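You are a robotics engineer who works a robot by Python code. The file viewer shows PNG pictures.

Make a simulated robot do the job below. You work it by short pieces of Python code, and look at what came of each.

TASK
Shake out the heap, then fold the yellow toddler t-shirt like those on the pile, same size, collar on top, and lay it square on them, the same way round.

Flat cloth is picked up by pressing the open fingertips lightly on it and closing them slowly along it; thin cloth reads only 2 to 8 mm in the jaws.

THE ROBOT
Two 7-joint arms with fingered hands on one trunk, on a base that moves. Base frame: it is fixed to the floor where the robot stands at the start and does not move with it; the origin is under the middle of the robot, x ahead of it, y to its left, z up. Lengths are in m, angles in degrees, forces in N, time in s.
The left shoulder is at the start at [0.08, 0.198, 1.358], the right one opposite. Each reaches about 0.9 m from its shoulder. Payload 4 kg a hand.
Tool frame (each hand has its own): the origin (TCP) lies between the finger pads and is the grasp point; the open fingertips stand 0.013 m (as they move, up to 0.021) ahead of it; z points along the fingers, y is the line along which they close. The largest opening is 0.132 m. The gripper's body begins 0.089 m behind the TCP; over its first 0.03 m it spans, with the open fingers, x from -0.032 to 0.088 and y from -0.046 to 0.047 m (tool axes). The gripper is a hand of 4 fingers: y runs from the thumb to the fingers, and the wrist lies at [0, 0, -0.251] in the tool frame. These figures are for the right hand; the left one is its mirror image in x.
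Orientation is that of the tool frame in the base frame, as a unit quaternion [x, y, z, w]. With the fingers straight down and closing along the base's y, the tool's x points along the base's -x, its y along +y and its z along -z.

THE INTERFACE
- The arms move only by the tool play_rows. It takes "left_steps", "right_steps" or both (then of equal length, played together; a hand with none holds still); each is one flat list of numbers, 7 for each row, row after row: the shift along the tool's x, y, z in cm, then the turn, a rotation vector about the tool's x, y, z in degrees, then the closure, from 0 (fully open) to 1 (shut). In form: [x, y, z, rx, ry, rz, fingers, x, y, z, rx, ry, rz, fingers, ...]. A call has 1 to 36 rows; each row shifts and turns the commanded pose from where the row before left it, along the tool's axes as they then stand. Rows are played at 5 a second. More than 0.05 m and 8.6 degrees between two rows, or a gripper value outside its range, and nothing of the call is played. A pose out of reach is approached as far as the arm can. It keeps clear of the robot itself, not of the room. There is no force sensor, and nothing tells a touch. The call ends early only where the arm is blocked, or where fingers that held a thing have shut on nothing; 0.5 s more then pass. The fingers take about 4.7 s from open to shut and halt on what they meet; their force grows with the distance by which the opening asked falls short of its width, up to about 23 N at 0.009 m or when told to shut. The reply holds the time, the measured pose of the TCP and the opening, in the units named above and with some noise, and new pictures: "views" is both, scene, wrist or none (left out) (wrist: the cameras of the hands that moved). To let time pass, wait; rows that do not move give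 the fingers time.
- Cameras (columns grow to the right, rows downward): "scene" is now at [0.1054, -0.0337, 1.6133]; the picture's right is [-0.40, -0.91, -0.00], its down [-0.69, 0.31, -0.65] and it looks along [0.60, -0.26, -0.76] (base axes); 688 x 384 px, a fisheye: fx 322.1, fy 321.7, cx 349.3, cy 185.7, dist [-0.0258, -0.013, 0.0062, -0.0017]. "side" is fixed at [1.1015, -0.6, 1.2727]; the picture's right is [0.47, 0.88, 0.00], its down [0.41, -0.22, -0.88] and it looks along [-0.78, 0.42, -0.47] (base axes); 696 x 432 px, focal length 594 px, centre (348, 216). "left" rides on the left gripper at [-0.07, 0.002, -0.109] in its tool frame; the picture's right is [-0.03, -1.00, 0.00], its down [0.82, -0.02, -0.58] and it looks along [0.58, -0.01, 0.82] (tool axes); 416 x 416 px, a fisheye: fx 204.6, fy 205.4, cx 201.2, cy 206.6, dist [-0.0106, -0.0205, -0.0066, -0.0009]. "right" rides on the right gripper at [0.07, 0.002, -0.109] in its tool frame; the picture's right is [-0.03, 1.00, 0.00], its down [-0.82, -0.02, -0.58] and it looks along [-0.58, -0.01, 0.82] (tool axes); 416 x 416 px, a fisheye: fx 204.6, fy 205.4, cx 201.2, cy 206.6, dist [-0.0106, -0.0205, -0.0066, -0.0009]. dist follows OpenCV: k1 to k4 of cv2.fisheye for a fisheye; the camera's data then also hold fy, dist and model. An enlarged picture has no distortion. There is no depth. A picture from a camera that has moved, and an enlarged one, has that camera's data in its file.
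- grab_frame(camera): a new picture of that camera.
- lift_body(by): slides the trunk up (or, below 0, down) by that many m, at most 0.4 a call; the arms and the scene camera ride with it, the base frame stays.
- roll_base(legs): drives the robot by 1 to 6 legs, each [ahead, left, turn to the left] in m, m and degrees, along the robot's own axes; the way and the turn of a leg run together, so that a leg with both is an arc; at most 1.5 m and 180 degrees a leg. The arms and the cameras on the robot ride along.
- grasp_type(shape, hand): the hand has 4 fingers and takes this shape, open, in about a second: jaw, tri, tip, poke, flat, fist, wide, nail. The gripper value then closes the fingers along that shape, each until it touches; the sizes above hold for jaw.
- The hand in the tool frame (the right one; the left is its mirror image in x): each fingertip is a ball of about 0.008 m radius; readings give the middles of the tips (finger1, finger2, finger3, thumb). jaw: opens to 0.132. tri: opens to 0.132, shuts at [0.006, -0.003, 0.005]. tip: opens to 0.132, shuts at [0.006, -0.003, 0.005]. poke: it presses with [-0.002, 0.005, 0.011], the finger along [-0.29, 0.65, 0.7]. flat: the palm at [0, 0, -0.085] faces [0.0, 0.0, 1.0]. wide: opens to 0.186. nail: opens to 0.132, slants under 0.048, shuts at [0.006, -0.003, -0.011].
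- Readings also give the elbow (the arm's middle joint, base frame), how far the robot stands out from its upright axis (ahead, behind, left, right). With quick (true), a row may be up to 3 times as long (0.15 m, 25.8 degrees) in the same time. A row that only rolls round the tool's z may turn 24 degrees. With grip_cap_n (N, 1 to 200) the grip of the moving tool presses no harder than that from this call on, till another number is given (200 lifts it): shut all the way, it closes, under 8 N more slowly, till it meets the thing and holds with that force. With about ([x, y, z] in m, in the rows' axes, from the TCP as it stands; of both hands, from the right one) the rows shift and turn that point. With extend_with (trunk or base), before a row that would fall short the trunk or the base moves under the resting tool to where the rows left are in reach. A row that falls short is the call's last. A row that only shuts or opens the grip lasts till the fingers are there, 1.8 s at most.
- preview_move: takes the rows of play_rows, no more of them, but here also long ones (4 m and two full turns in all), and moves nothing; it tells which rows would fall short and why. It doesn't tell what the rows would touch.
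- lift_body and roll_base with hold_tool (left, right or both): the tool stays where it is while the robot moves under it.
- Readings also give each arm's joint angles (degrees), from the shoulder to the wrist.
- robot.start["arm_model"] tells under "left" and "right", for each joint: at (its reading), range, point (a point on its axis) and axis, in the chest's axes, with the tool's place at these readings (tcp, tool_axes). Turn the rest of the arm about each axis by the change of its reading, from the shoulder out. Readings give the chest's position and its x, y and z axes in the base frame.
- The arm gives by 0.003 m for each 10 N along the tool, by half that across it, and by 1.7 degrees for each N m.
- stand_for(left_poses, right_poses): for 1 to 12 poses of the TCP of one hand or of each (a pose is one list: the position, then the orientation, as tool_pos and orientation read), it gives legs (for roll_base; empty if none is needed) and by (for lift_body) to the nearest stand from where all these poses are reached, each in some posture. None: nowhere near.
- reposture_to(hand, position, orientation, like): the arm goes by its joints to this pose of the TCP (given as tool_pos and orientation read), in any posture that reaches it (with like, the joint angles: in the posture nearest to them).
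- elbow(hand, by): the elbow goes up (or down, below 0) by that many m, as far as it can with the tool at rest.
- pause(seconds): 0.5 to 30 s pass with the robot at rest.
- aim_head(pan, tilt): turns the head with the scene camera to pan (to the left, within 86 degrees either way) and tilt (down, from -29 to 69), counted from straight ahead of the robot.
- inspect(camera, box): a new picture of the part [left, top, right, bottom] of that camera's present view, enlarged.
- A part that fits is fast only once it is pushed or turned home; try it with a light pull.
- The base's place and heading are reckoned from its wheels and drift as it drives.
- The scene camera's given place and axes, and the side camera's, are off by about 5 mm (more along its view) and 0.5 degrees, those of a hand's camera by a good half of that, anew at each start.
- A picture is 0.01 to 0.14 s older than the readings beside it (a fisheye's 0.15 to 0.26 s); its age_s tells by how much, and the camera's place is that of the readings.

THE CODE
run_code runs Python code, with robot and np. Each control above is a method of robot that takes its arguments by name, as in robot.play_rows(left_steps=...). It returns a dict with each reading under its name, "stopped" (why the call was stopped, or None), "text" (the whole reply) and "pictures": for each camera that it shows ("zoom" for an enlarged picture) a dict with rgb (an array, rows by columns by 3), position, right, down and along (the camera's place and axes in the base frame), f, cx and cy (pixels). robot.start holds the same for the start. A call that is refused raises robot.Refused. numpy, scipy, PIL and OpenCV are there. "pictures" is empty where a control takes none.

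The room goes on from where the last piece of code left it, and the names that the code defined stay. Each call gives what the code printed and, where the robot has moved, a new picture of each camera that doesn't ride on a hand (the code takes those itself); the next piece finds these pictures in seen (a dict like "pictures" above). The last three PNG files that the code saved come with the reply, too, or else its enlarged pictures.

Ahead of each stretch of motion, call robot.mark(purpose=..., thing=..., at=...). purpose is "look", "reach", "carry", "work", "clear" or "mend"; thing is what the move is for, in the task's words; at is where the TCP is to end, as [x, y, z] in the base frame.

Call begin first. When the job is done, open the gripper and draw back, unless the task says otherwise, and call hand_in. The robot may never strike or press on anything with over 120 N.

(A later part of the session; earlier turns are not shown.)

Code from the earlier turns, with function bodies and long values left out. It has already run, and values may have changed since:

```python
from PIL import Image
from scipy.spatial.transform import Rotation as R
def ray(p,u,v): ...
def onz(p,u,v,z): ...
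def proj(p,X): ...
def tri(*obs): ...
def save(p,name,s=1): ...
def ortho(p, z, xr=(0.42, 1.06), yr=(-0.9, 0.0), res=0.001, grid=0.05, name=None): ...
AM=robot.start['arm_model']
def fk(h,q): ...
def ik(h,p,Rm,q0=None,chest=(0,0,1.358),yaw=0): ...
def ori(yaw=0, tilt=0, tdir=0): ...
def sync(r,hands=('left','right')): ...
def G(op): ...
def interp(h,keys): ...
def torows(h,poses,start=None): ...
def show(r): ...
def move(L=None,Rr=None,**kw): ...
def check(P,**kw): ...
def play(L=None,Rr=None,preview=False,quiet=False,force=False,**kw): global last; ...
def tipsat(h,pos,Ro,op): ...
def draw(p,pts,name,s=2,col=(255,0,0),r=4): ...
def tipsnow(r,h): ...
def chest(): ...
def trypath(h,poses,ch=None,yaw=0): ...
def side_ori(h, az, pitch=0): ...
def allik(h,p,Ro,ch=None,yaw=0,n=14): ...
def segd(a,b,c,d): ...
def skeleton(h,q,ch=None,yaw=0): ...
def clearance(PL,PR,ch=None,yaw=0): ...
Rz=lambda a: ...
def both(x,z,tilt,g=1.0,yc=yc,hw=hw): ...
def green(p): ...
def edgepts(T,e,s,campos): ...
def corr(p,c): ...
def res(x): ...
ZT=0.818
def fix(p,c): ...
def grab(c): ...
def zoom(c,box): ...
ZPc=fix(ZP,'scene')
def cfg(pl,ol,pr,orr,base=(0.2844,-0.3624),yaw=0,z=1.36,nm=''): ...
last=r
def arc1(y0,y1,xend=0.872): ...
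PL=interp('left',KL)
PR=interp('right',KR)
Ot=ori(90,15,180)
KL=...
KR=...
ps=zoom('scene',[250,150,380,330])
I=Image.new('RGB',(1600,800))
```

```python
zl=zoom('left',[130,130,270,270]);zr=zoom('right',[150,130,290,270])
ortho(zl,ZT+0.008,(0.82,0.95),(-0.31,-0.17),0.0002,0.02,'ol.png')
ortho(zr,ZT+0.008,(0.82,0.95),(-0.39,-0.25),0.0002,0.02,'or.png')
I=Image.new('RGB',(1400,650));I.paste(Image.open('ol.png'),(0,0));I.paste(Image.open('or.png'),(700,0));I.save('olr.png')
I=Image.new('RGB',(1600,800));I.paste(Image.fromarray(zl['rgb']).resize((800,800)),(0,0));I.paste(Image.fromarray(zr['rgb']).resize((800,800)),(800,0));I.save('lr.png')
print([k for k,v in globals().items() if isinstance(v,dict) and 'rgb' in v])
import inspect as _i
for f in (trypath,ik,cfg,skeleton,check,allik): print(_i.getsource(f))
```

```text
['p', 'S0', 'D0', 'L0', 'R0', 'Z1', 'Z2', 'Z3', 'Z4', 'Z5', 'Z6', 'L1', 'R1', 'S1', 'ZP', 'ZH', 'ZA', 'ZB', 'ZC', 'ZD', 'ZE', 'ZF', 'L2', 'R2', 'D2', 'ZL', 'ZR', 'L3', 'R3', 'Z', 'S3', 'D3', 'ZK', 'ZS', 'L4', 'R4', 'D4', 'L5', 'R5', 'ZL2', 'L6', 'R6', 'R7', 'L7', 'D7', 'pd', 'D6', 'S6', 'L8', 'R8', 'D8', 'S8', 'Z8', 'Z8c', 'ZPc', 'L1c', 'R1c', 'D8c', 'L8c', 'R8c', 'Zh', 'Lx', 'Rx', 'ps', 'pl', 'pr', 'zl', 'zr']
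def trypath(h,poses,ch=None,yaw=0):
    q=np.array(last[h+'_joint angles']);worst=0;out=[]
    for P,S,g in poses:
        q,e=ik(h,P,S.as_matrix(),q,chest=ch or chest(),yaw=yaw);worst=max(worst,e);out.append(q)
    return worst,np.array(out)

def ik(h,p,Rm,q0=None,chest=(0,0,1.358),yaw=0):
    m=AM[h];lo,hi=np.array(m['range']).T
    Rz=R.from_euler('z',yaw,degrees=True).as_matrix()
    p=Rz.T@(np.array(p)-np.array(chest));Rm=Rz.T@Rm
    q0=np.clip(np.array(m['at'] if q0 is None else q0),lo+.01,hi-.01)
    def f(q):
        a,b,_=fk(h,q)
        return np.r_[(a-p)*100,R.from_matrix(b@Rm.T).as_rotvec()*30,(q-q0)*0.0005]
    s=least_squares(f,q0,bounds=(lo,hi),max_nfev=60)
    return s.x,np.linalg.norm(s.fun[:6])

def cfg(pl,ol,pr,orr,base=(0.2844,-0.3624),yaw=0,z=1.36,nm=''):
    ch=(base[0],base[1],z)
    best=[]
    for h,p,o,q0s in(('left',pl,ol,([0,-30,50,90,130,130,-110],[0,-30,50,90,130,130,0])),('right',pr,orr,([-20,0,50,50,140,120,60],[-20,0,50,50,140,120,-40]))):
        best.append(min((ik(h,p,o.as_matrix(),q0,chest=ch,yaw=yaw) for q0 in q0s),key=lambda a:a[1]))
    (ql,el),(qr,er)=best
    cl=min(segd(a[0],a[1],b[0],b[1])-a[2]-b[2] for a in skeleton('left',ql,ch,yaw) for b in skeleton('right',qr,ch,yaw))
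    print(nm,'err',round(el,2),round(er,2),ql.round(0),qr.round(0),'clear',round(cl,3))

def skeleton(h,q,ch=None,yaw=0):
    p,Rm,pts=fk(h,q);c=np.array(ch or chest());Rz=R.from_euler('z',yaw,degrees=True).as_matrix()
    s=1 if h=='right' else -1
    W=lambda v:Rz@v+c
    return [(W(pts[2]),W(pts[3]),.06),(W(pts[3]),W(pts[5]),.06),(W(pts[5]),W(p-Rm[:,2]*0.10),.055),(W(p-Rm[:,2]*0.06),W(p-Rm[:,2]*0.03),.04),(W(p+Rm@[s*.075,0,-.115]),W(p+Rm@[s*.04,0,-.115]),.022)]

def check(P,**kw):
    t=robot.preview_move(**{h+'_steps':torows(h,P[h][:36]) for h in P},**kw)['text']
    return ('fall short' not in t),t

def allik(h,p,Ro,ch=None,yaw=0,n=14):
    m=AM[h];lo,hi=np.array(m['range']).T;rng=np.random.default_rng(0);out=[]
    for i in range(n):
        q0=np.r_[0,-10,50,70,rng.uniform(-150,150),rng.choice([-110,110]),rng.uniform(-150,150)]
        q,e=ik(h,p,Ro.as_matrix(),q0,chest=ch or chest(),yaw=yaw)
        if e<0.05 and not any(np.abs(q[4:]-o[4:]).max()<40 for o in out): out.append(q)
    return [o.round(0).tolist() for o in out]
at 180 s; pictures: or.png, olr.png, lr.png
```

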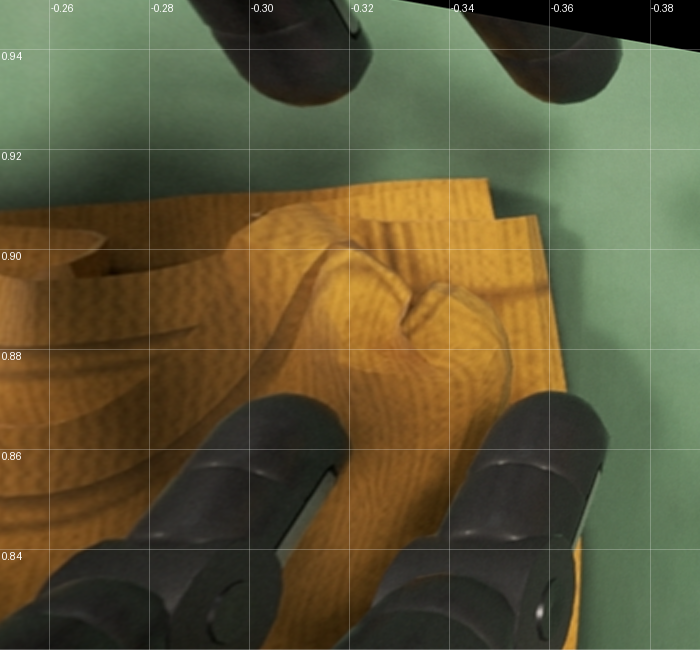

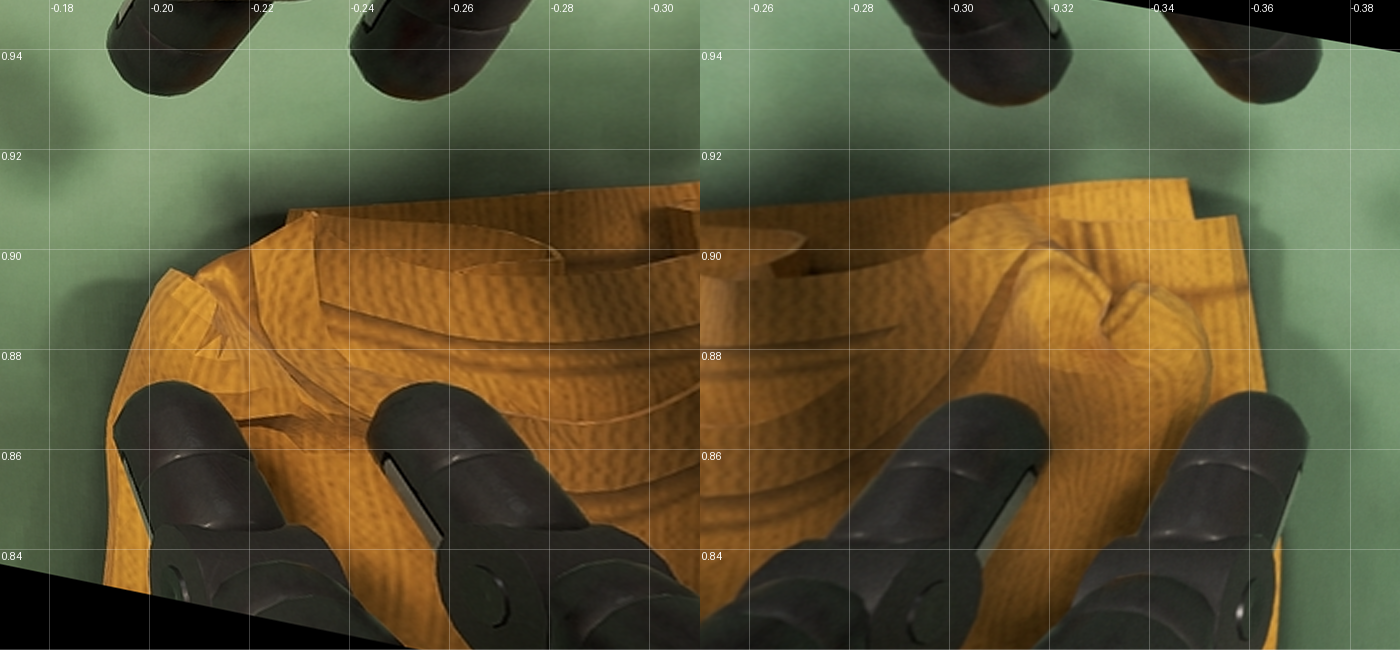

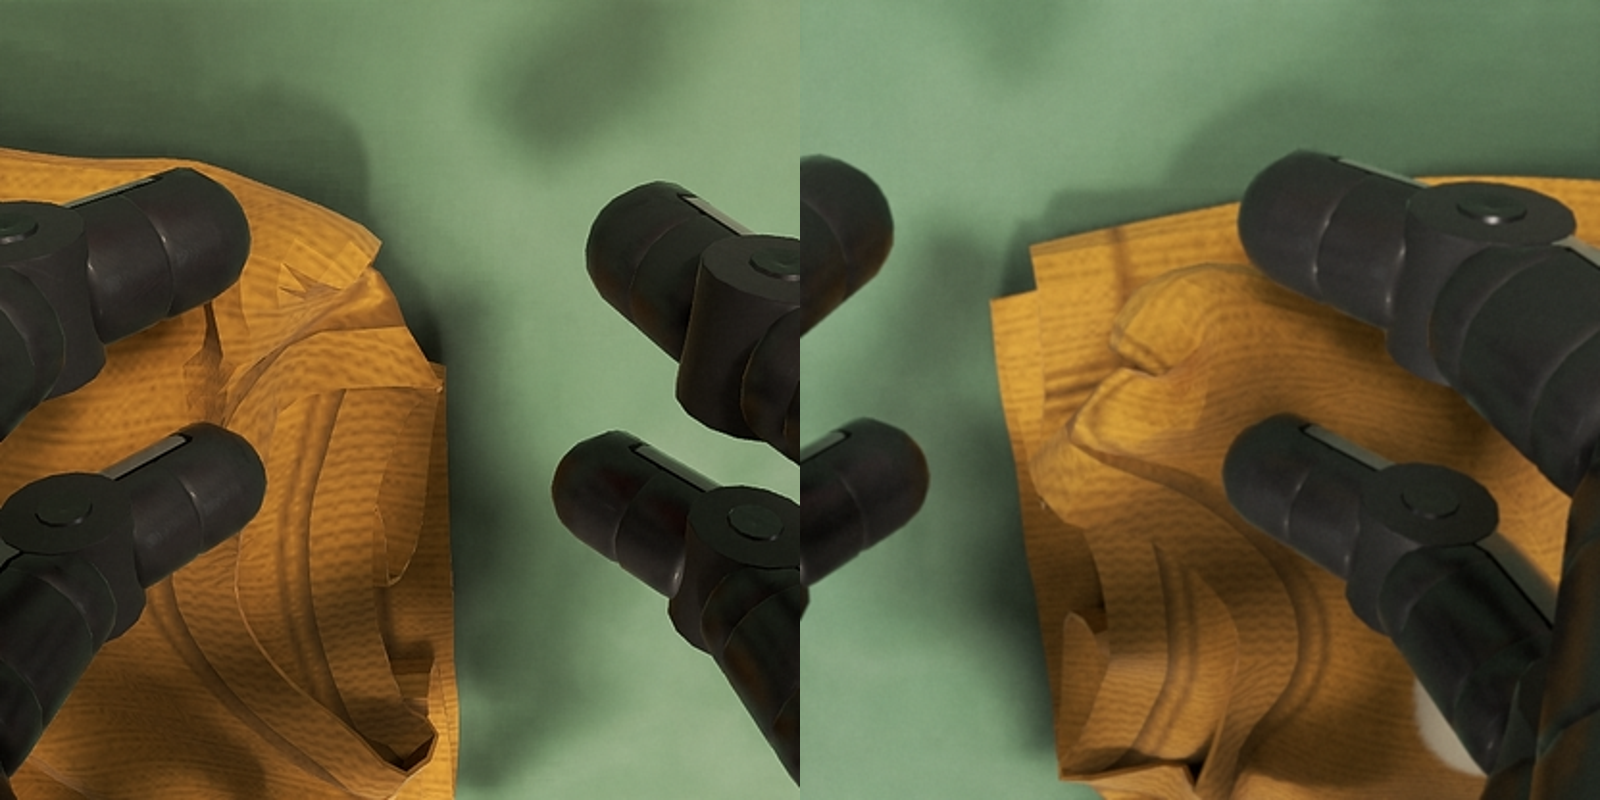

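```python
ortho(ZPc,0.865,(0.60,0.90),(-0.73,-0.42),0.0004,0.02,'op.png')
ortho(ps,ZT+0.015,(0.67,0.97),(-0.43,-0.12),0.0004,0.02,'oy.png')
A=Image.open('op.png');B=Image.open('oy.png').rotate(-90,expand=True)
I=Image.new('RGB',(A.width+B.width,max(A.height,B.height)));I.paste(A,(0,0));I.paste(B,(A.width,0));I.save('cmp.png')
save(ZPc,'zp.png',1.3)
print(ZPc['position'],ps['position'])
```

```text
[ 0.3847 -0.3623  1.5892] [ 0.459  -0.3639  1.592 ]
at 180 s; pictures: oy.png, cmp.png, zp.png
```

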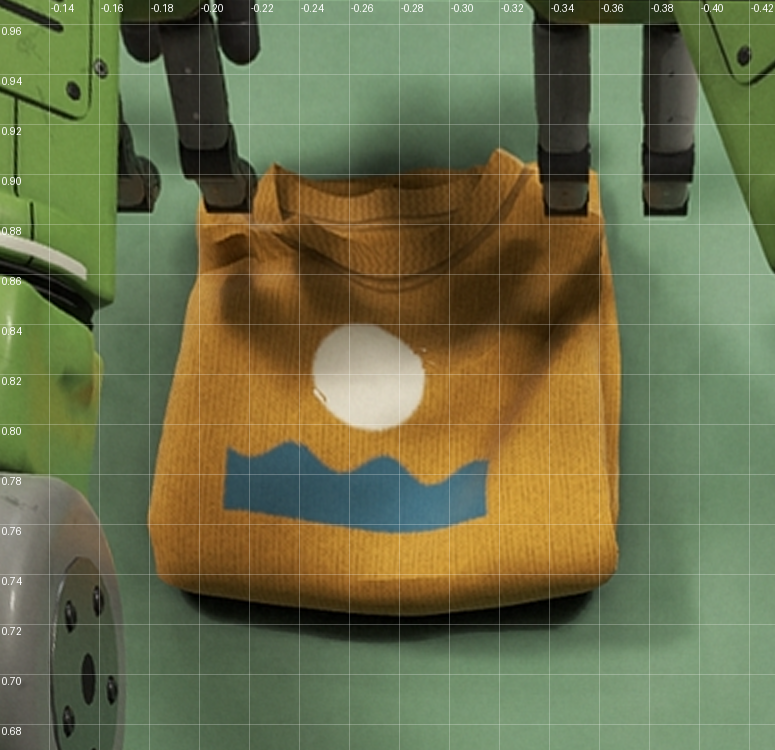

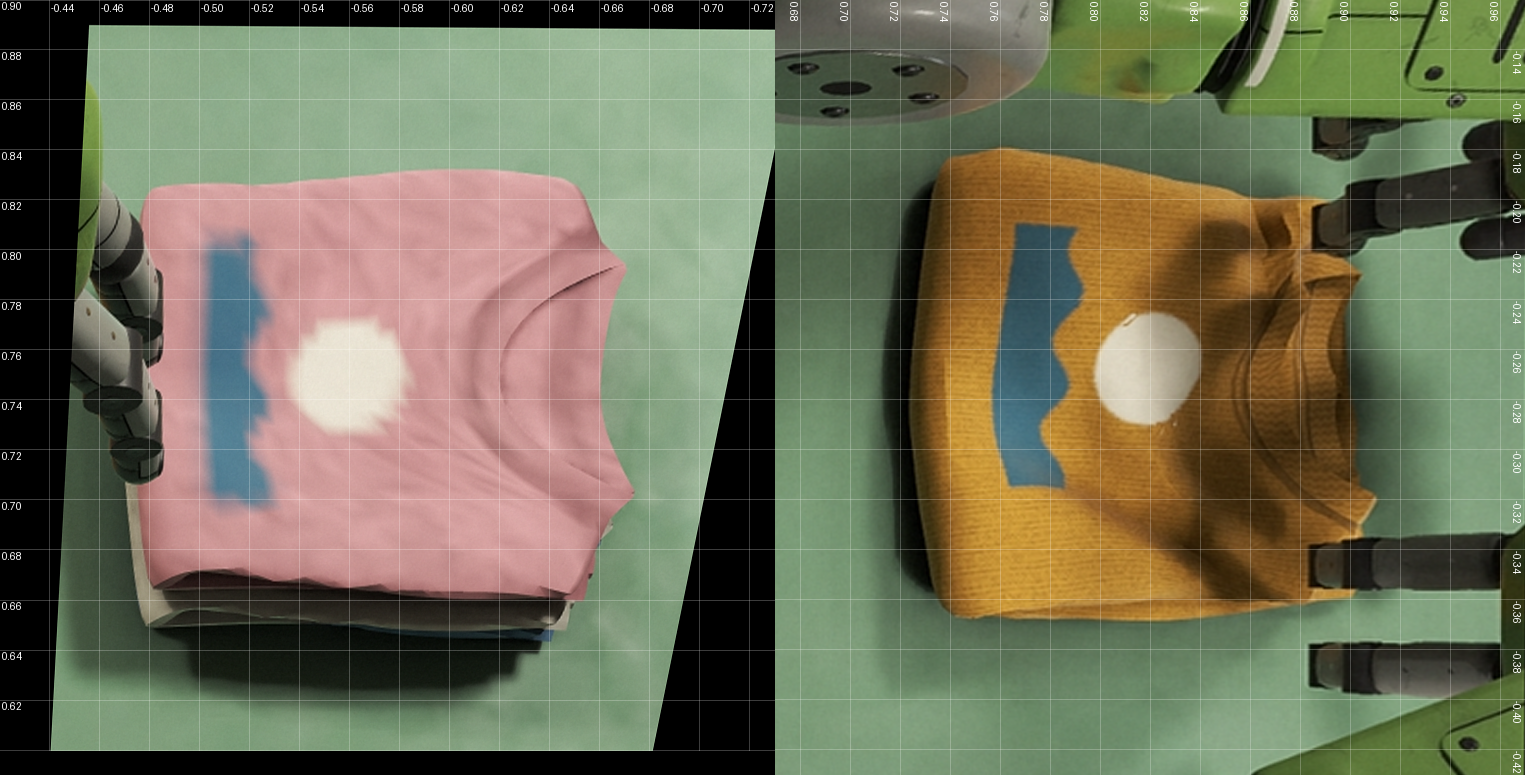

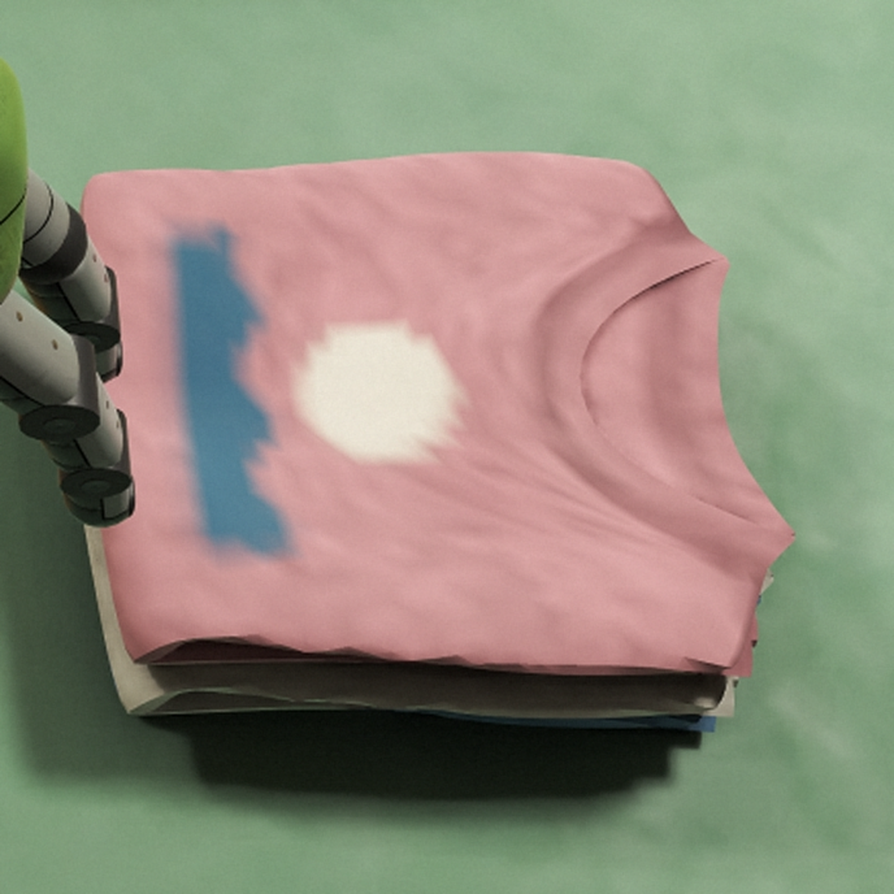

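```python
def pair(cx,cy,z,yaw,spread=0,lean=0):
    # cx,cy: packet centre line at the pinch; yaw 0 = collar toward +x
    Rz_=R.from_euler('z',yaw,degrees=True)
    out=[]
    for off,s in((0.055,1),(-0.081,-1)):
        p=np.array([cx,cy,z])+Rz_.apply([0,off,0])
        o=Rz_*R.from_euler('x',-s*spread,degrees=True)*ori(90,lean,180)
        out+= [p,o]
    return out
for base,byaw in(((0.356,-0.364),0),((0.356,-0.45),0),((0.356,-0.52),0),((0.33,-0.45),-20),((0.33,-0.40),-30)):
    print('base',base,byaw)
    for nm,a in(('hang',pair(0.745,-0.48,1.03,-90)),('mid',pair(0.745,-0.56,0.96,-90)),('end',pair(0.745,-0.612,0.887,-90)),('end lean',pair(0.745,-0.612,0.887,-90,0,10)),('rel',pair(0.745,-0.66,0.89,-90,0,5))):
        cfg(*a,base=base,yaw=byaw,nm=nm)
print(AM['left']['range'],AM['right']['range'])
```

```text
base (0.356, -0.364) 0
hang err 0.0 0.63 [ -41.    7.   66.   43.  113.  157. -117.] [-19. -66.  95.  90. 106. 164.  35.] clear -0.028
mid err 0.0 0.0 [-47.  26.  32.  49. 128. 138. -95.] [ -0. -53.  66. 103. 109. 161.  19.] clear -0.019
end err 0.0 0.0 [-51.  41.  16.  33. 145. 110. -75.] [ 13. -43.  48. 104. 126. 140.  24.] clear -0.014
end lean err 0.39 0.0 [-53.  70. -12.  19. 143. 101. -67.] [ 22. -43.  52.  99. 133. 144.  13.] clear -0.007
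rel err 1.8 0.0 [-55.  71. -12.  19. 149.  95. -63.] [ 28. -42.  54.  96. 128. 143.   7.] clear -0.006
base (0.356, -0.45) 0
hang err 0.0 0.79 [ -32.  -10.   83.   44.  112.  157. -126.] [-36. -56.  95.  80. 106. 164.  52.] clear -0.039
mid err 0.0 0.0 [ -40.    8.   48.   56.  121.  147. -109.] [-21. -48.  66. 101. 106. 164.  36.] clear -0.028
end err 0.0 0.0 [-45.  20.  28.  52. 136. 125. -90.] [ -9. -52.  61.  96. 132. 132.  50.] clear -0.024
end lean err 0.0 0.0 [-48.  27.  32.  34. 129. 125. -87.] [  2. -52.  59.  97. 142. 131.  42.] clear -0.019
rel err 0.0 0.0 [-50.  35.  23.  34. 137. 118. -80.] [  9. -43.  47. 105. 130. 142.  27.] clear -0.016
base (0.356, -0.52) 0
hang err 0.0 0.46 [ -23.  -22.   91.   46.  113.  157. -134.] [-46. -42.  95.  66. 106. 164.  62.] clear -0.06
mid err 0.0 0.0 [ -33.   -5.   60.   59.  119.  149. -118.] [-34. -51.  80.  84. 120. 148.  64.] clear -0.04
end err 0.0 0.0 [ -38.    7.   37.   60.  132.  132. -100.] [-25. -47.  60.  93. 131. 134.  65.] clear -0.034
end lean err 0.0 0.0 [ -42.   13.   35.   52.  120.  137. -101.] [-15. -48.  56.  98. 143. 129.  61.] clear -0.028
rel err 0.0 0.0 [-45.  19.  30.  51. 129. 131. -94.] [ -9. -51.  60.  97. 137. 132.  52.] clear -0.024
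base (0.33, -0.45) -20
hang err 0.0 0.0 [ -10.  -28.   95.   50.  112.  158. -128.] [-49. -28.  91.  54. 106. 164.  45.] clear -0.047
mid err 0.0 0.0 [ -19.   -8.   61.   61.  118.  151. -113.] [-37. -37.  83.  65. 123. 144.  50.] clear -0.029
end err 0.0 0.0 [-24.   5.  38.  62. 131. 133. -94.] [-29. -33.  65.  73. 132. 132.  50.] clear -0.023
end lean err 0.0 0.0 [-28.  12.  36.  53. 120. 139. -97.] [-21. -33.  63.  75. 142. 132.  46.] clear -0.019
rel err 0.0 0.0 [-30.  19.  30.  52. 128. 132. -89.] [-16. -35.  67.  72. 137. 132.  39.] clear -0.016
base (0.33, -0.4) -30
hang err 0.0 0.0 [  -5.  -31.   95.   52.  110.  159. -125.] [-50. -24.  89.  53. 106. 164.  35.] clear -0.036
mid err 0.0 0.0 [ -14.   -9.   61.   62.  117.  151. -109.] [-38. -31.  83.  58. 124. 142.  42.] clear -0.021
end err 0.0 0.0 [-19.   5.  37.  63. 131. 133. -90.] [-30. -26.  66.  64. 133. 130.  43.] clear -0.017
end lean err 0.0 0.0 [-22.  13.  35.  53. 120. 140. -94.] [-23. -25.  64.  64. 142. 131.  37.] clear -0.013
rel err 0.0 0.0 [-24.  20.  29.  52. 128. 132. -85.] [-19. -25.  67.  62. 137. 131.  32.] clear -0.01
[[-107.0, 107.0], [-66.0, 124.0], [-26.0, 95.0], [2.0, 147.0], [-164.0, 164.0], [-164.0, 164.0], [-172.0, 172.0]] [[-107.0, 107.0], [-66.0, 124.0], [-26.0, 95.0], [2.0, 147.0], [-164.0, 164.0], [-164.0, 164.0], [-172.0, 172.0]]
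at 180 s; pictures: none, as the robot has not moved
```

```python
def pair(cx,cy,z,yaw,sl=0,sr=0,ll=0,lr=0,oL=0.055,oR=-0.081):
    Rz_=R.from_euler('z',yaw,degrees=True)
    out=[]
    for off,s,sp,le in((oL,1,sl,ll),(oR,-1,sr,lr)):
        p=np.array([cx,cy,z])+Rz_.apply([0,off,0])
        o=Rz_*R.from_euler('x',-s*sp,degrees=True)*ori(90,le,180)
        out+= [p,o]
    return out
a=pair(0.745,-0.612,0.887,-90,5,10,-10,10)
print(a[1].apply([0,0,1]),a[3].apply([0,0,1]))
for base,z in(((0.356,-0.364),1.36),((0.356,-0.42),1.36),((0.356,-0.42),1.41)):
  for prm in((0,12,0,0),(0,12,-10,0),(0,12,-10,10),(4,12,0,10),(0,15,-15,0)):
    print('base',base,z,prm)
    for nm,a in(('hang',pair(0.745,-0.48,1.03,-90,*prm)),('end',pair(0.745,-0.612,0.887,-90,*prm)),('rel',pair(0.745,-0.655,0.89,-90,*prm))):
        cfg(*a,base=base,z=z,nm='  '+nm)
```

```text
[-0.0858 -0.1736 -0.9811] [ 0.171   0.1736 -0.9698]
base (0.356, -0.364) 1.36 (0, 12, 0, 0)
  hang err 0.0 0.0 [ -41.    7.   66.   43.  113.  157. -117.] [-24. -56.  69. 116. 100. 164.  37.] clear 0.001
  end err 0.0 0.0 [-51.  41.  16.  33. 145. 110. -75.] [ 16. -49.  40. 116. 144. 117.  35.] clear 0.027
  rel err 0.18 0.0 [-53.  70. -12.  19. 153.  92. -64.] [ 28. -47.  43. 112. 145. 120.  22.] clear 0.037
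base (0.356, -0.364) 1.36 (0, 12, -10, 0)
  hang err 0.0 0.0 [ -37.    3.   61.   57.  124.  153. -114.] [-24. -56.  69. 116. 100. 164.  37.] clear 0.025
  end err 0.0 0.0 [-48.  29.  24.  43. 153. 107. -76.] [ 16. -49.  40. 116. 144. 117.  35.] clear 0.048
  rel err 0.0 0.0 [-51.  42.  14.  35. 156. 100. -70.] [ 28. -47.  43. 112. 145. 120.  22.] clear 0.048
base (0.356, -0.364) 1.36 (0, 12, -10, 10)
  hang err 0.0 0.0 [ -37.    3.   61.   57.  124.  153. -114.] [-12. -51.  60. 123. 114. 164.  31.] clear 0.05
  end err 0.0 0.0 [-48.  29.  24.  43. 153. 107. -76.] [ 28. -48.  44. 110. 151. 125.  21.] clear 0.05
  rel err 0.0 0.0 [-51.  42.  14.  35. 156. 100. -70.] [ 38. -45.  48. 105. 149. 130.   8.] clear 0.05
base (0.356, -0.364) 1.36 (4, 12, 0, 10)
  hang err 0.0 0.0 [ -39.   10.   67.   37.  114.  159. -119.] [-12. -51.  60. 123. 114. 164.  31.] clear 0.035
  end err 0.0 0.0 [-49.  48.  10.  30. 148. 109. -76.] [ 28. -48.  44. 110. 151. 125.  21.] clear 0.054
  rel err 0.98 0.0 [-52.  70. -12.  19. 155.  94. -67.] [ 38. -45.  48. 105. 149. 130.   8.] clear 0.05
base (0.356, -0.364) 1.36 (0, 15, -15, 0)
  hang err 0.0 0.0 [ -34.    2.   57.   64.  131.  151. -112.] [-26. -63.  73. 116. 114. 146.  54.] clear 0.042
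  end err 0.0 0.0 [-46.  24.  26.  47. 158. 104. -76.] [ 17. -57.  47. 113. 150. 108.  39.] clear 0.054
  rel err 0.0 0.0 [-49.  35.  18.  40. 160.  98. -71.] [ 30. -49.  42. 114. 149. 115.  23.] clear 0.054
base (0.356, -0.42) 1.36 (0, 12, 0, 0)
  hang err 0.0 0.0 [ -35.   -4.   78.   43.  112.  157. -123.] [-38. -62.  84. 101. 111. 149.  63.] clear -0.013
  end err 0.0 0.0 [-47.  24.  31.  41. 140. 119. -83.] [ -2. -49.  37. 119. 141. 117.  52.] clear 0.018
  rel err 0.0 0.0 [-50.  37.  20.  35. 143. 113. -77.] [ 12. -56.  49. 111. 145. 114.  41.] clear 0.025
base (0.356, -0.42) 1.36 (0, 12, -10, 0)
  hang err 0.0 0.0 [ -30.   -8.   71.   57.  123.  155. -121.] [-38. -62.  84. 101. 111. 149.  63.] clear 0.011
  end err 0.0 0.0 [-43.  18.  28.  56. 149. 116. -84.] [ -2. -49.  37. 119. 141. 117.  52.] clear 0.041
  rel err 0.0 0.0 [-47.  25.  27.  45. 152. 109. -78.] [ 12. -56.  49. 111. 145. 114.  41.] clear 0.047
base (0.356, -0.42) 1.36 (0, 12, -10, 10)
  hang err 0.0 0.0 [ -30.   -8.   71.   57.  123.  155. -121.] [-28. -58.  72. 112. 125. 146.  60.] clear 0.038
  end err 0.0 0.0 [-43.  18.  28.  56. 149. 116. -84.] [ 12. -50.  40. 115. 152. 118.  39.] clear 0.05
  rel err 0.0 0.0 [-47.  25.  27.  45. 152. 109. -78.] [ 25. -55.  52. 106. 154. 120.  26.] clear 0.05
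base (0.356, -0.42) 1.36 (4, 12, 0, 10)
  hang err 0.0 0.0 [ -34.   -1.   79.   36.  113.  159. -125.] [-28. -58.  72. 112. 125. 146.  60.] clear 0.022
  end err 0.0 0.0 [-46.  29.  28.  38. 142. 120. -85.] [ 12. -50.  40. 115. 152. 118.  39.] clear 0.054
  rel err 0.0 0.0 [-49.  42.  16.  32. 146. 113. -79.] [ 25. -55.  52. 106. 154. 120.  26.] clear 0.054
base (0.356, -0.42) 1.36 (0, 15, -15, 0)
  hang err 0.0 0.0 [ -28.   -8.   67.   64.  130.  154. -120.] [-40. -50.  68. 112.  95. 164.  49.] clear 0.027
  end err 0.0 0.0 [-42.  14.  29.  59. 154. 112. -84.] [ -2. -57.  44. 115. 146. 107.  58.] clear 0.054
  rel err 0.0 0.0 [-45.  23.  24.  53. 156. 108. -78.] [ 13. -57.  46. 114. 149. 108.  43.] clear 0.054
base (0.356, -0.42) 1.41 (0, 12, 0, 0)
  hang err 0.0 0.0 [ -35.   -3.   63.   55.  117.  152. -118.] [-38. -54.  68. 105. 117. 141.  69.] clear -0.012
  end err 0.0 0.0 [-47.  28.  22.  39. 146. 108. -78.] [ -2. -53.  42. 107. 148. 101.  60.] clear 0.019
  rel err 0.0 0.0 [-50.  42.  10.  31. 149. 100. -71.] [ 12. -54.  45. 105. 151. 102.  46.] clear 0.028
base (0.356, -0.42) 1.41 (0, 12, -10, 0)
  hang err 0.0 0.0 [ -30.   -6.   57.   66.  129.  148. -115.] [-38. -54.  68. 105. 117. 141.  69.] clear 0.012
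  end err 0.0 0.0 [-43.  19.  26.  48. 155. 103. -79.] [ -2. -53.  42. 107. 148. 101.  60.] clear 0.041
  rel err 0.0 0.0 [-47.  29.  19.  41. 157.  99. -74.] [ 12. -54.  45. 105. 151. 102.  46.] clear 0.048
base (0.356, -0.42) 1.41 (0, 12, -10, 10)
  hang err 0.0 0.0 [ -30.   -6.   57.   66.  129.  148. -115.] [-28. -52.  58. 115. 133. 135.  68.] clear 0.039
  end err 0.0 0.0 [-43.  19.  26.  48. 155. 103. -79.] [ 12. -53.  44. 104. 160. 103.  44.] clear 0.05
  rel err 0.0 0.0 [-47.  29.  19.  41. 157.  99. -74.] [ 25. -52.  47. 101. 159. 108.  30.] clear 0.05
base (0.356, -0.42) 1.41 (4, 12, 0, 10)
  hang err 0.0 0.0 [ -34.   -0.   64.   48.  117.  154. -121.] [-28. -52.  58. 115. 133. 135.  68.] clear 0.023
  end err 0.0 0.0 [-46.  33.  18.  36. 148. 109. -79.] [ 12. -53.  44. 104. 160. 103.  44.] clear 0.054
  rel err 0.0 0.0 [-49.  50.   3.  27. 153.  99. -72.] [ 25. -52.  47. 101. 159. 108.  30.] clear 0.054
base (0.356, -0.42) 1.41 (0, 15, -15, 0)
  hang err 0.0 0.0 [ -28.   -6.   54.   71.  137.  145. -114.] [-40. -53.  64. 109. 117. 138.  73.] clear 0.029
  end err 0.0 0.0 [-42.  16.  24.  54. 160. 101. -80.] [ -2. -55.  42. 108. 151.  95.  63.] clear 0.054
  rel err 0.0 0.0 [-45.  24.  21.  45. 162.  96. -75.] [ 13. -55.  43. 107. 154.  96.  48.] clear 0.054
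at 180 s; pictures: none, as the robot has not moved
```

```python
def keys2(seq,**kw):
    KL=[];KR=[]
    for row,args,g in seq:
        a=pair(*args,**kw);KL.append((row,a[0],a[1],g));KR.append((row,a[2],a[3],g))
    return KL,KR
for prm in((0,10,-10,10),(0,6,-12,15),(0,8,-12,12)):
    seq=[(2,(0.881,-0.277,0.84,0,0,0,3,3),G(.038)),(4,(0.862,-0.277,0.84,0,0,0,3,3),1),(8,(0.83,-0.277,0.93,0,0,0,0,0),1),(12,(0.775,-0.30,1.0,-10,0,2,-3,0),1),(18,(0.755,-0.39,1.035,-52,0,prm[1]*.6,prm[2]*.7,prm[3]*.5),1),(24,(0.745,-0.48,1.025,-90)+prm,1),(28,(0.745,-0.56,0.975,-90)+prm,1),(32,(0.745,-0.612,0.89,-90)+prm,1),(35,(0.745,-0.655,0.895,-90)+prm,1)]
    KL,KR=keys2(seq)
    print(prm);move(KL,KR,preview=True)
    PL=interp('left',KL);PR=interp('right',KR);clearance(PL,PR)
    w,q=trypath('right',PR);print(q[[11,17,23,27,31]].round(0))
    print([ (fk('right',x)[2][3]+np.array(chest())).round(3) for x in q[[17,23,27]]])
```

```text
(0, 10, -10, 10)
left max step 3.41 7.03
right max step 3.09 7.02
right hand would fall short: row 27, 28, 29, 30, 31, 32, 33, 34, 35 (row 27: the arm would meet the robot's body; short by 0.003 m and 0.0 degrees; another posture of the arm reaches the last pose; with extend_with the robot looks for a place from which the rows are in reach)
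left fingertips at the last pose, as now bent (base frame): [[0.819, -0.629, 0.885], [0.783, -0.629, 0.884], [0.783, -0.684, 0.894], [0.819, -0.684, 0.895]]
right fingertips at the last pose, as now bent (base frame): [[0.646, -0.626, 0.892], [0.682, -0.626, 0.898], [0.684, -0.681, 0.888], [0.647, -0.681, 0.882]]
ik err 0.0 0.0 q [-51.  39.  22.  29. 156.  99. -70.] [ 37. -39.  40. 110. 141. 139.   4.] clear [0.02 0.02 0.02 0.02 0.02 0.02 0.02 0.02 0.02 0.02 0.02 0.03 0.03 0.03
 0.03 0.04 0.04 0.04 0.04 0.04 0.04 0.04 0.04 0.05 0.05 0.05 0.05 0.05
 0.05 0.05 0.05 0.05 0.05 0.05 0.05]
[[-28. -27.  80.  65. 111. 160. -31.]
 [-20. -57.  91.  88. 113. 164.   1.]
 [-11. -53.  63. 120. 115. 164.  32.]
 [ 13. -49.  50. 121. 129. 153.  18.]
 [ 27. -41.  35. 116. 145. 133.  17.]]
[array([ 0.423, -0.566,  1.151]), array([ 0.369, -0.575,  1.1  ]), array([ 0.352, -0.541,  1.084])]
(0, 6, -12, 15)
left max step 3.41 7.06
right max step 3.09 7.05
right hand would fall short: row 17, 27, 28, 29, 30, 31, 32, 33 (row 17: joint 3, 6 at its end (1 is at the shoulder); short by 0.016 m and 7.0 degrees; another posture of the arm reaches the last pose; with extend_with the robot looks for a place from which the rows are in reach)
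left fingertips at the last pose, as now bent (base frame): [[0.819, -0.629, 0.884], [0.783, -0.629, 0.883], [0.783, -0.684, 0.895], [0.819, -0.684, 0.896]]
right fingertips at the last pose, as now bent (base frame): [[0.646, -0.626, 0.896], [0.681, -0.626, 0.899], [0.683, -0.68, 0.884], [0.646, -0.68, 0.881]]
ik err 0.0 0.49 q [-50.  36.  24.  31. 158.  98. -70.] [ 38. -43.  55.  95. 139. 144.  -1.] clear [0.02 0.02 0.02 0.02 0.02 0.02 0.02 0.02 0.02 0.02 0.02 0.03 0.03 0.03
 0.03 0.03 0.04 0.04 0.04 0.04 0.04 0.04 0.04 0.04 0.04 0.04 0.04 0.04
 0.04 0.04 0.04 0.04 0.04 0.04 0.04]
[[-28. -27.  80.  65. 111. 160. -31.]
 [-18. -57.  95.  82. 115. 164.   0.]
 [ -5. -57.  71. 112. 122. 164.  28.]
 [ 18. -55.  65. 108. 131. 156.  13.]
 [ 30. -45.  50. 102. 144. 139.  11.]]
[array([ 0.428, -0.564,  1.16 ]), array([ 0.372, -0.566,  1.115]), array([ 0.365, -0.538,  1.106])]
(0, 8, -12, 12)
left max step 3.41 7.06
right max step 3.09 7.02
right hand would fall short: row 27, 28, 29, 30, 31, 32, 33, 34, 35 (row 27: the arm would meet the robot's body; short by 0.014 m and 0.0 degrees; another posture of the arm reaches the last pose; with extend_with the robot looks for a place from which the rows are in reach)
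left fingertips at the last pose, as now bent (base frame): [[0.819, -0.629, 0.884], [0.783, -0.629, 0.883], [0.783, -0.684, 0.895], [0.819, -0.684, 0.896]]
right fingertips at the last pose, as now bent (base frame): [[0.646, -0.626, 0.893], [0.681, -0.626, 0.898], [0.683, -0.681, 0.886], [0.646, -0.681, 0.882]]
ik err 0.0 0.0 q [-50.  36.  24.  31. 158.  98. -70.] [ 37. -41.  47. 103. 140. 141.   2.] clear [0.02 0.02 0.02 0.02 0.02 0.02 0.02 0.02 0.02 0.02 0.02 0.03 0.03 0.03
 0.03 0.04 0.04 0.04 0.04 0.04 0.04 0.04 0.04 0.05 0.04 0.04 0.04 0.05
 0.05 0.05 0.05 0.05 0.05 0.05 0.05]
[[-28. -27.  80.  65. 111. 160. -31.]
 [-19. -58.  94.  84. 114. 164.   1.]
 [ -8. -55.  67. 116. 118. 164.  30.]
 [ 15. -52.  57. 115. 130. 154.  16.]
 [ 28. -43.  42. 110. 144. 136.  14.]]
[array([ 0.426, -0.565,  1.158]), array([ 0.371, -0.571,  1.108]), array([ 0.358, -0.54 ,  1.094])]
at 180 s; pictures: scene, side
```

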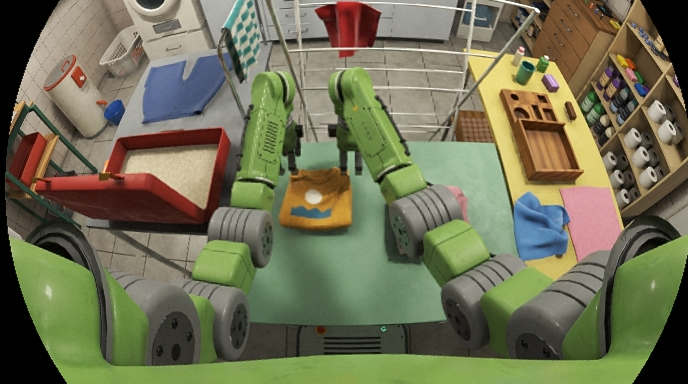

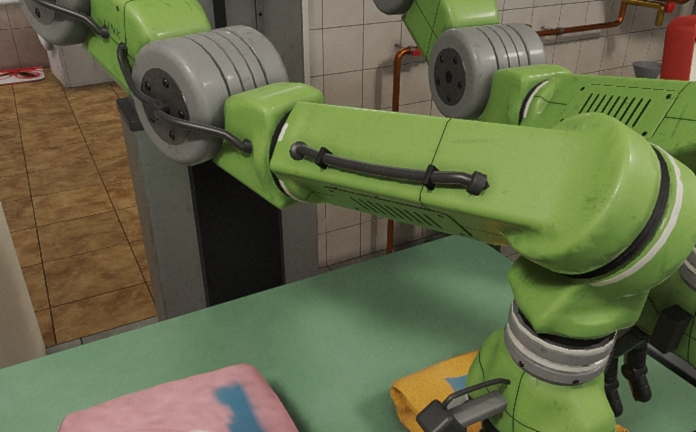

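```python
def hypo(K,base,byaw,dz=0):
    c0=np.array([0.356,-0.364,0]);c=np.array([base[0],base[1],dz]);Q=R.from_euler('z',-byaw,degrees=True)
    return [(k[0],c0+Q.apply(np.array(k[1])-c),Q*k[2],k[3]) for k in K]
def tryit(base,byaw,prm,dz=0):
    a=pair(0.79,-0.285,1.0,0,0,0,-3,-3)
    seq=[(13,(0.755,-0.43,1.03,-55+byaw*.4,0,prm[1]*.7,prm[2]*.8,prm[3]*.5),1),(20,(0.745,-0.48,1.02,-90)+prm,1),(25,(0.745,-0.56,0.975,-90)+prm,1),(30,(0.745,-0.612,0.89,-90)+prm,1),(33,(0.745,-0.655,0.895,-90)+prm,1),(36,(0.745,-0.665,0.96,-90)+prm,1)]
    KL,KR=keys2(seq);KL=[(5,a[0],a[1],1)]+hypo(KL,base,byaw,dz);KR=[(5,a[2],a[3],1)]+hypo(KR,base,byaw,dz)
    PL=interp('left',KL);PR=interp('right',KR)
    ok,t=check({'left':PL,'right':PR})
    print(base,byaw,prm,dz,'|',[l[:230] for l in t.split('\n') if 'fingertips' not in l])
    wl,ql=trypath('left',PL);wr,qr=trypath('right',PR)
    cl=[min(segd(a[0],a[1],b[0],b[1])-a[2]-b[2] for a in skeleton('left',x) for b in skeleton('right',y)) for x,y in zip(ql,qr)]
    Q=R.from_euler('z',byaw,degrees=True)
    el=np.array([Q.apply(fk('right',x)[2][3])+np.array([base[0],base[1],1.36+dz]) for x in qr[12:]])
    print('   ik',round(wl,2),round(wr,2),'clear',np.round(cl[12::4],3),'elbow min x,y',el.min(0).round(2),'L',ql[[19,32]].round(0).tolist(),'R',qr[[19,29]].round(0).tolist())
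for base,byaw in(((0.356,-0.46),0),((0.32,-0.46),0),((0.33,-0.42),-20),((0.32,-0.40),-25)):
    for prm in((0,8,-10,10),(0,10,-8,4)):
        tryit(base,byaw,prm)
```

```text
(0.356, -0.46) 0 (0, 8, -10, 10) 0 | ["right hand would fall short: row 36 (row 36: the arm would meet the robot's body; short by 0.018 m and 0.0 degrees; another posture of the arm reaches the last pose; with extend_with the robot looks for a place from which the rows"]
   ik 0.0 0.0 clear [0.037 0.036 0.022 0.044 0.044 0.044] elbow min x,y [ 0.33 -0.68  1.06] L [[-26.0, -19.0, 84.0, 51.0, 131.0, 146.0, -119.0], [-44.0, 13.0, 44.0, 42.0, 151.0, 111.0, -82.0]] R [[-35.0, -43.0, 64.0, 110.0, 110.0, 164.0, 52.0], [-0.0, -40.0, 29.0, 122.0, 144.0, 128.0, 47.0]]
(0.356, -0.46) 0 (0, 10, -8, 4) 0 | ["right hand would fall short: row 35 (row 35: the arm would meet the robot's body; short by 0.012 m and 0.0 degrees; another posture of the arm reaches the last pose; with extend_with the robot looks for a place from which the rows"]
   ik 0.0 0.0 clear [0.036 0.022 0.003 0.027 0.036 0.044] elbow min x,y [ 0.32 -0.69  1.06] L [[-27.0, -19.0, 86.0, 48.0, 129.0, 146.0, -119.0], [-45.0, 14.0, 44.0, 40.0, 149.0, 112.0, -82.0]] R [[-41.0, -46.0, 70.0, 104.0, 102.0, 164.0, 54.0], [-9.0, -42.0, 29.0, 123.0, 139.0, 124.0, 56.0]]
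(0.32, -0.46) 0 (0, 8, -10, 10) 0 | ["right hand would fall short: row 36 (row 36: the arm would meet the robot's body; short by 0.009 m and 0.0 degrees; another posture of the arm reaches the last pose; with extend_with the robot looks for a place from which the rows"]
   ik 0.0 0.0 clear [0.037 0.033 0.018 0.042 0.044 0.044] elbow min x,y [ 0.33 -0.66  1.05] L [[-24.0, -9.0, 79.0, 45.0, 133.0, 144.0, -119.0], [-41.0, 21.0, 38.0, 37.0, 153.0, 108.0, -83.0]] R [[-30.0, -38.0, 65.0, 102.0, 111.0, 164.0, 48.0], [-0.0, -35.0, 33.0, 115.0, 143.0, 131.0, 46.0]]
(0.32, -0.46) 0 (0, 10, -8, 4) 0 | ['every row is in reach']
   ik 0.0 0.0 clear [ 0.034  0.018 -0.002  0.023  0.031  0.039] elbow min x,y [ 0.32 -0.67  1.06] L [[-25.0, -8.0, 80.0, 43.0, 131.0, 144.0, -119.0], [-42.0, 23.0, 37.0, 35.0, 151.0, 109.0, -83.0]] R [[-36.0, -39.0, 70.0, 98.0, 103.0, 164.0, 50.0], [-7.0, -37.0, 32.0, 116.0, 138.0, 127.0, 53.0]]
(0.33, -0.42) -20 (0, 8, -10, 10) 0 | ['every row is in reach']
   ik 0.0 0.0 clear [0.035 0.035 0.03  0.044 0.044 0.044] elbow min x,y [ 0.33 -0.64  1.05] L [[-8.0, -29.0, 89.0, 57.0, 130.0, 147.0, -117.0], [-27.0, 5.0, 49.0, 46.0, 149.0, 114.0, -80.0]] R [[-41.0, -28.0, 65.0, 92.0, 113.0, 164.0, 40.0], [-16.0, -25.0, 36.0, 102.0, 142.0, 133.0, 39.0]]
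(0.33, -0.42) -20 (0, 10, -8, 4) 0 | ['every row is in reach']
   ik 0.0 0.0 clear [0.028 0.021 0.011 0.032 0.041 0.045] elbow min x,y [ 0.32 -0.63  1.05] L [[-9.0, -29.0, 90.0, 55.0, 128.0, 147.0, -117.0], [-28.0, 6.0, 49.0, 44.0, 147.0, 115.0, -80.0]] R [[-46.0, -29.0, 67.0, 91.0, 105.0, 164.0, 41.0], [-21.0, -26.0, 34.0, 105.0, 137.0, 130.0, 45.0]]
(0.32, -0.4) -25 (0, 8, -10, 10) 0 | ['every row is in reach']
   ik 0.0 0.0 clear [0.034 0.035 0.033 0.044 0.044 0.044] elbow min x,y [ 0.33 -0.63  1.05] L [[-4.0, -29.0, 88.0, 58.0, 130.0, 147.0, -116.0], [-23.0, 6.0, 48.0, 46.0, 149.0, 113.0, -79.0]] R [[-41.0, -23.0, 64.0, 88.0, 114.0, 164.0, 36.0], [-17.0, -20.0, 36.0, 96.0, 142.0, 134.0, 36.0]]
(0.32, -0.4) -25 (0, 10, -8, 4) 0 | ['every row is in reach']
   ik 0.0 0.0 clear [0.027 0.021 0.014 0.034 0.043 0.045] elbow min x,y [ 0.32 -0.62  1.05] L [[-6.0, -28.0, 90.0, 55.0, 128.0, 147.0, -116.0], [-24.0, 7.0, 48.0, 44.0, 147.0, 114.0, -79.0]] R [[-45.0, -23.0, 64.0, 88.0, 106.0, 164.0, 36.0], [-22.0, -20.0, 33.0, 100.0, 137.0, 130.0, 41.0]]
at 180 s; pictures: scene, side
```

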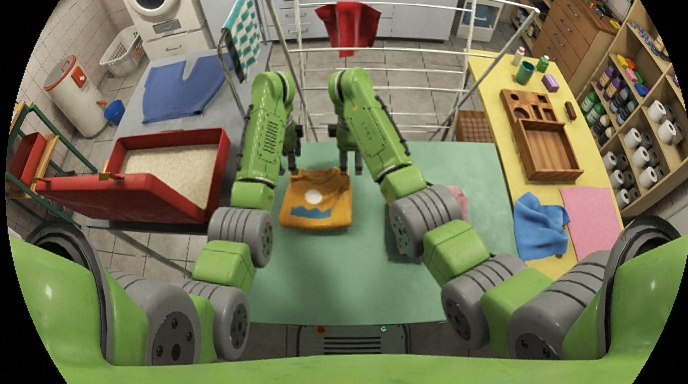

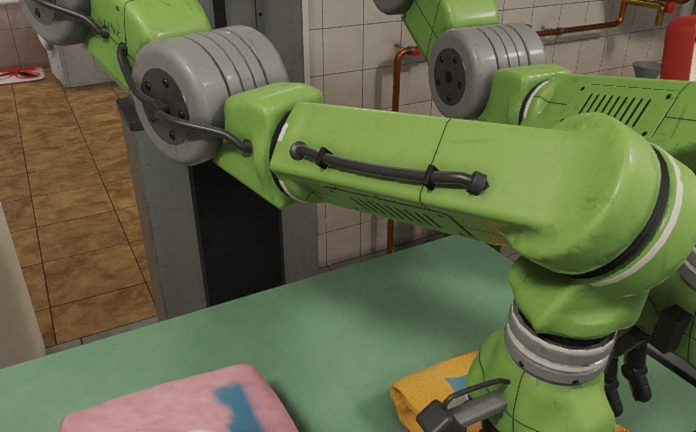

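```python
robot.mark(purpose='reach',thing='collar and hem end of the folded yellow t-shirt',at=[0.862,-0.222,0.8318])
O3=ori(90,3,180)
KL=[(3,[0.884,-0.219,0.862],O3,G(0.038)),(6,[0.880,-0.222,0.839],O3,G(0.038)),(8,[0.880,-0.222,0.8325],O3,G(0.038))]
KR=[(3,[0.886,-0.359,0.862],O3,G(0.038)),(6,[0.883,-0.358,0.839],O3,G(0.038)),(8,[0.883,-0.358,0.8325],O3,G(0.038))]
r=move(KL,KR)
print(tipsnow(last,'left'),tipsnow(last,'right'))
zl=zoom('left',[120,120,290,290]);zr=zoom('right',[120,120,290,290])
I=Image.new('RGB',(1600,800));I.paste(Image.fromarray(zl['rgb']).resize((800,800)),(0,0));I.paste(Image.fromarray(zr['rgb']).resize((800,800)),(800,0));I.save('lr.png')
ps=zoom('scene',[250,150,380,330])
ortho(ps,ZT+0.015,(0.66,1.0),(-0.45,-0.10),0.0004,0.05,'o1.png')
```

```text
t 182.5 stopped None
left [ 0.8807 -0.2227  0.839 ] err [ 0.7 -0.7  6.5] ang 0.4 open 0.0382 tip low z [0.8271 0.8289 0.8234 0.8246] q [-6.8, 7.9, 30.9, 58.6, 136.6, 125.4, -37.4] elbow [0.59, -0.186, 1.086]
right [ 0.8828 -0.3573  0.8387] err [-0.2  0.7  6.2] ang 0.4 open 0.0382 tip low z [0.8271 0.8268 0.8247 0.8243] q [-23.8, 17.9, 27.7, 47.4, 141.9, 117.5, -15.6] elbow [0.615, -0.483, 1.11]
chest [0.3548, -0.3649, 1.361]
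[[ 0.8529 -0.2046  0.8351]
 [ 0.8533 -0.2408  0.8369]
 [ 0.9069 -0.2416  0.8314]
 [ 0.9079 -0.2051  0.8326]] [[ 0.8552 -0.3756  0.8351]
 [ 0.8551 -0.3388  0.8348]
 [ 0.9101 -0.3391  0.8327]
 [ 0.9096 -0.3763  0.8323]]
at 182 s; pictures: scene, side, lr.png, o1.png
```

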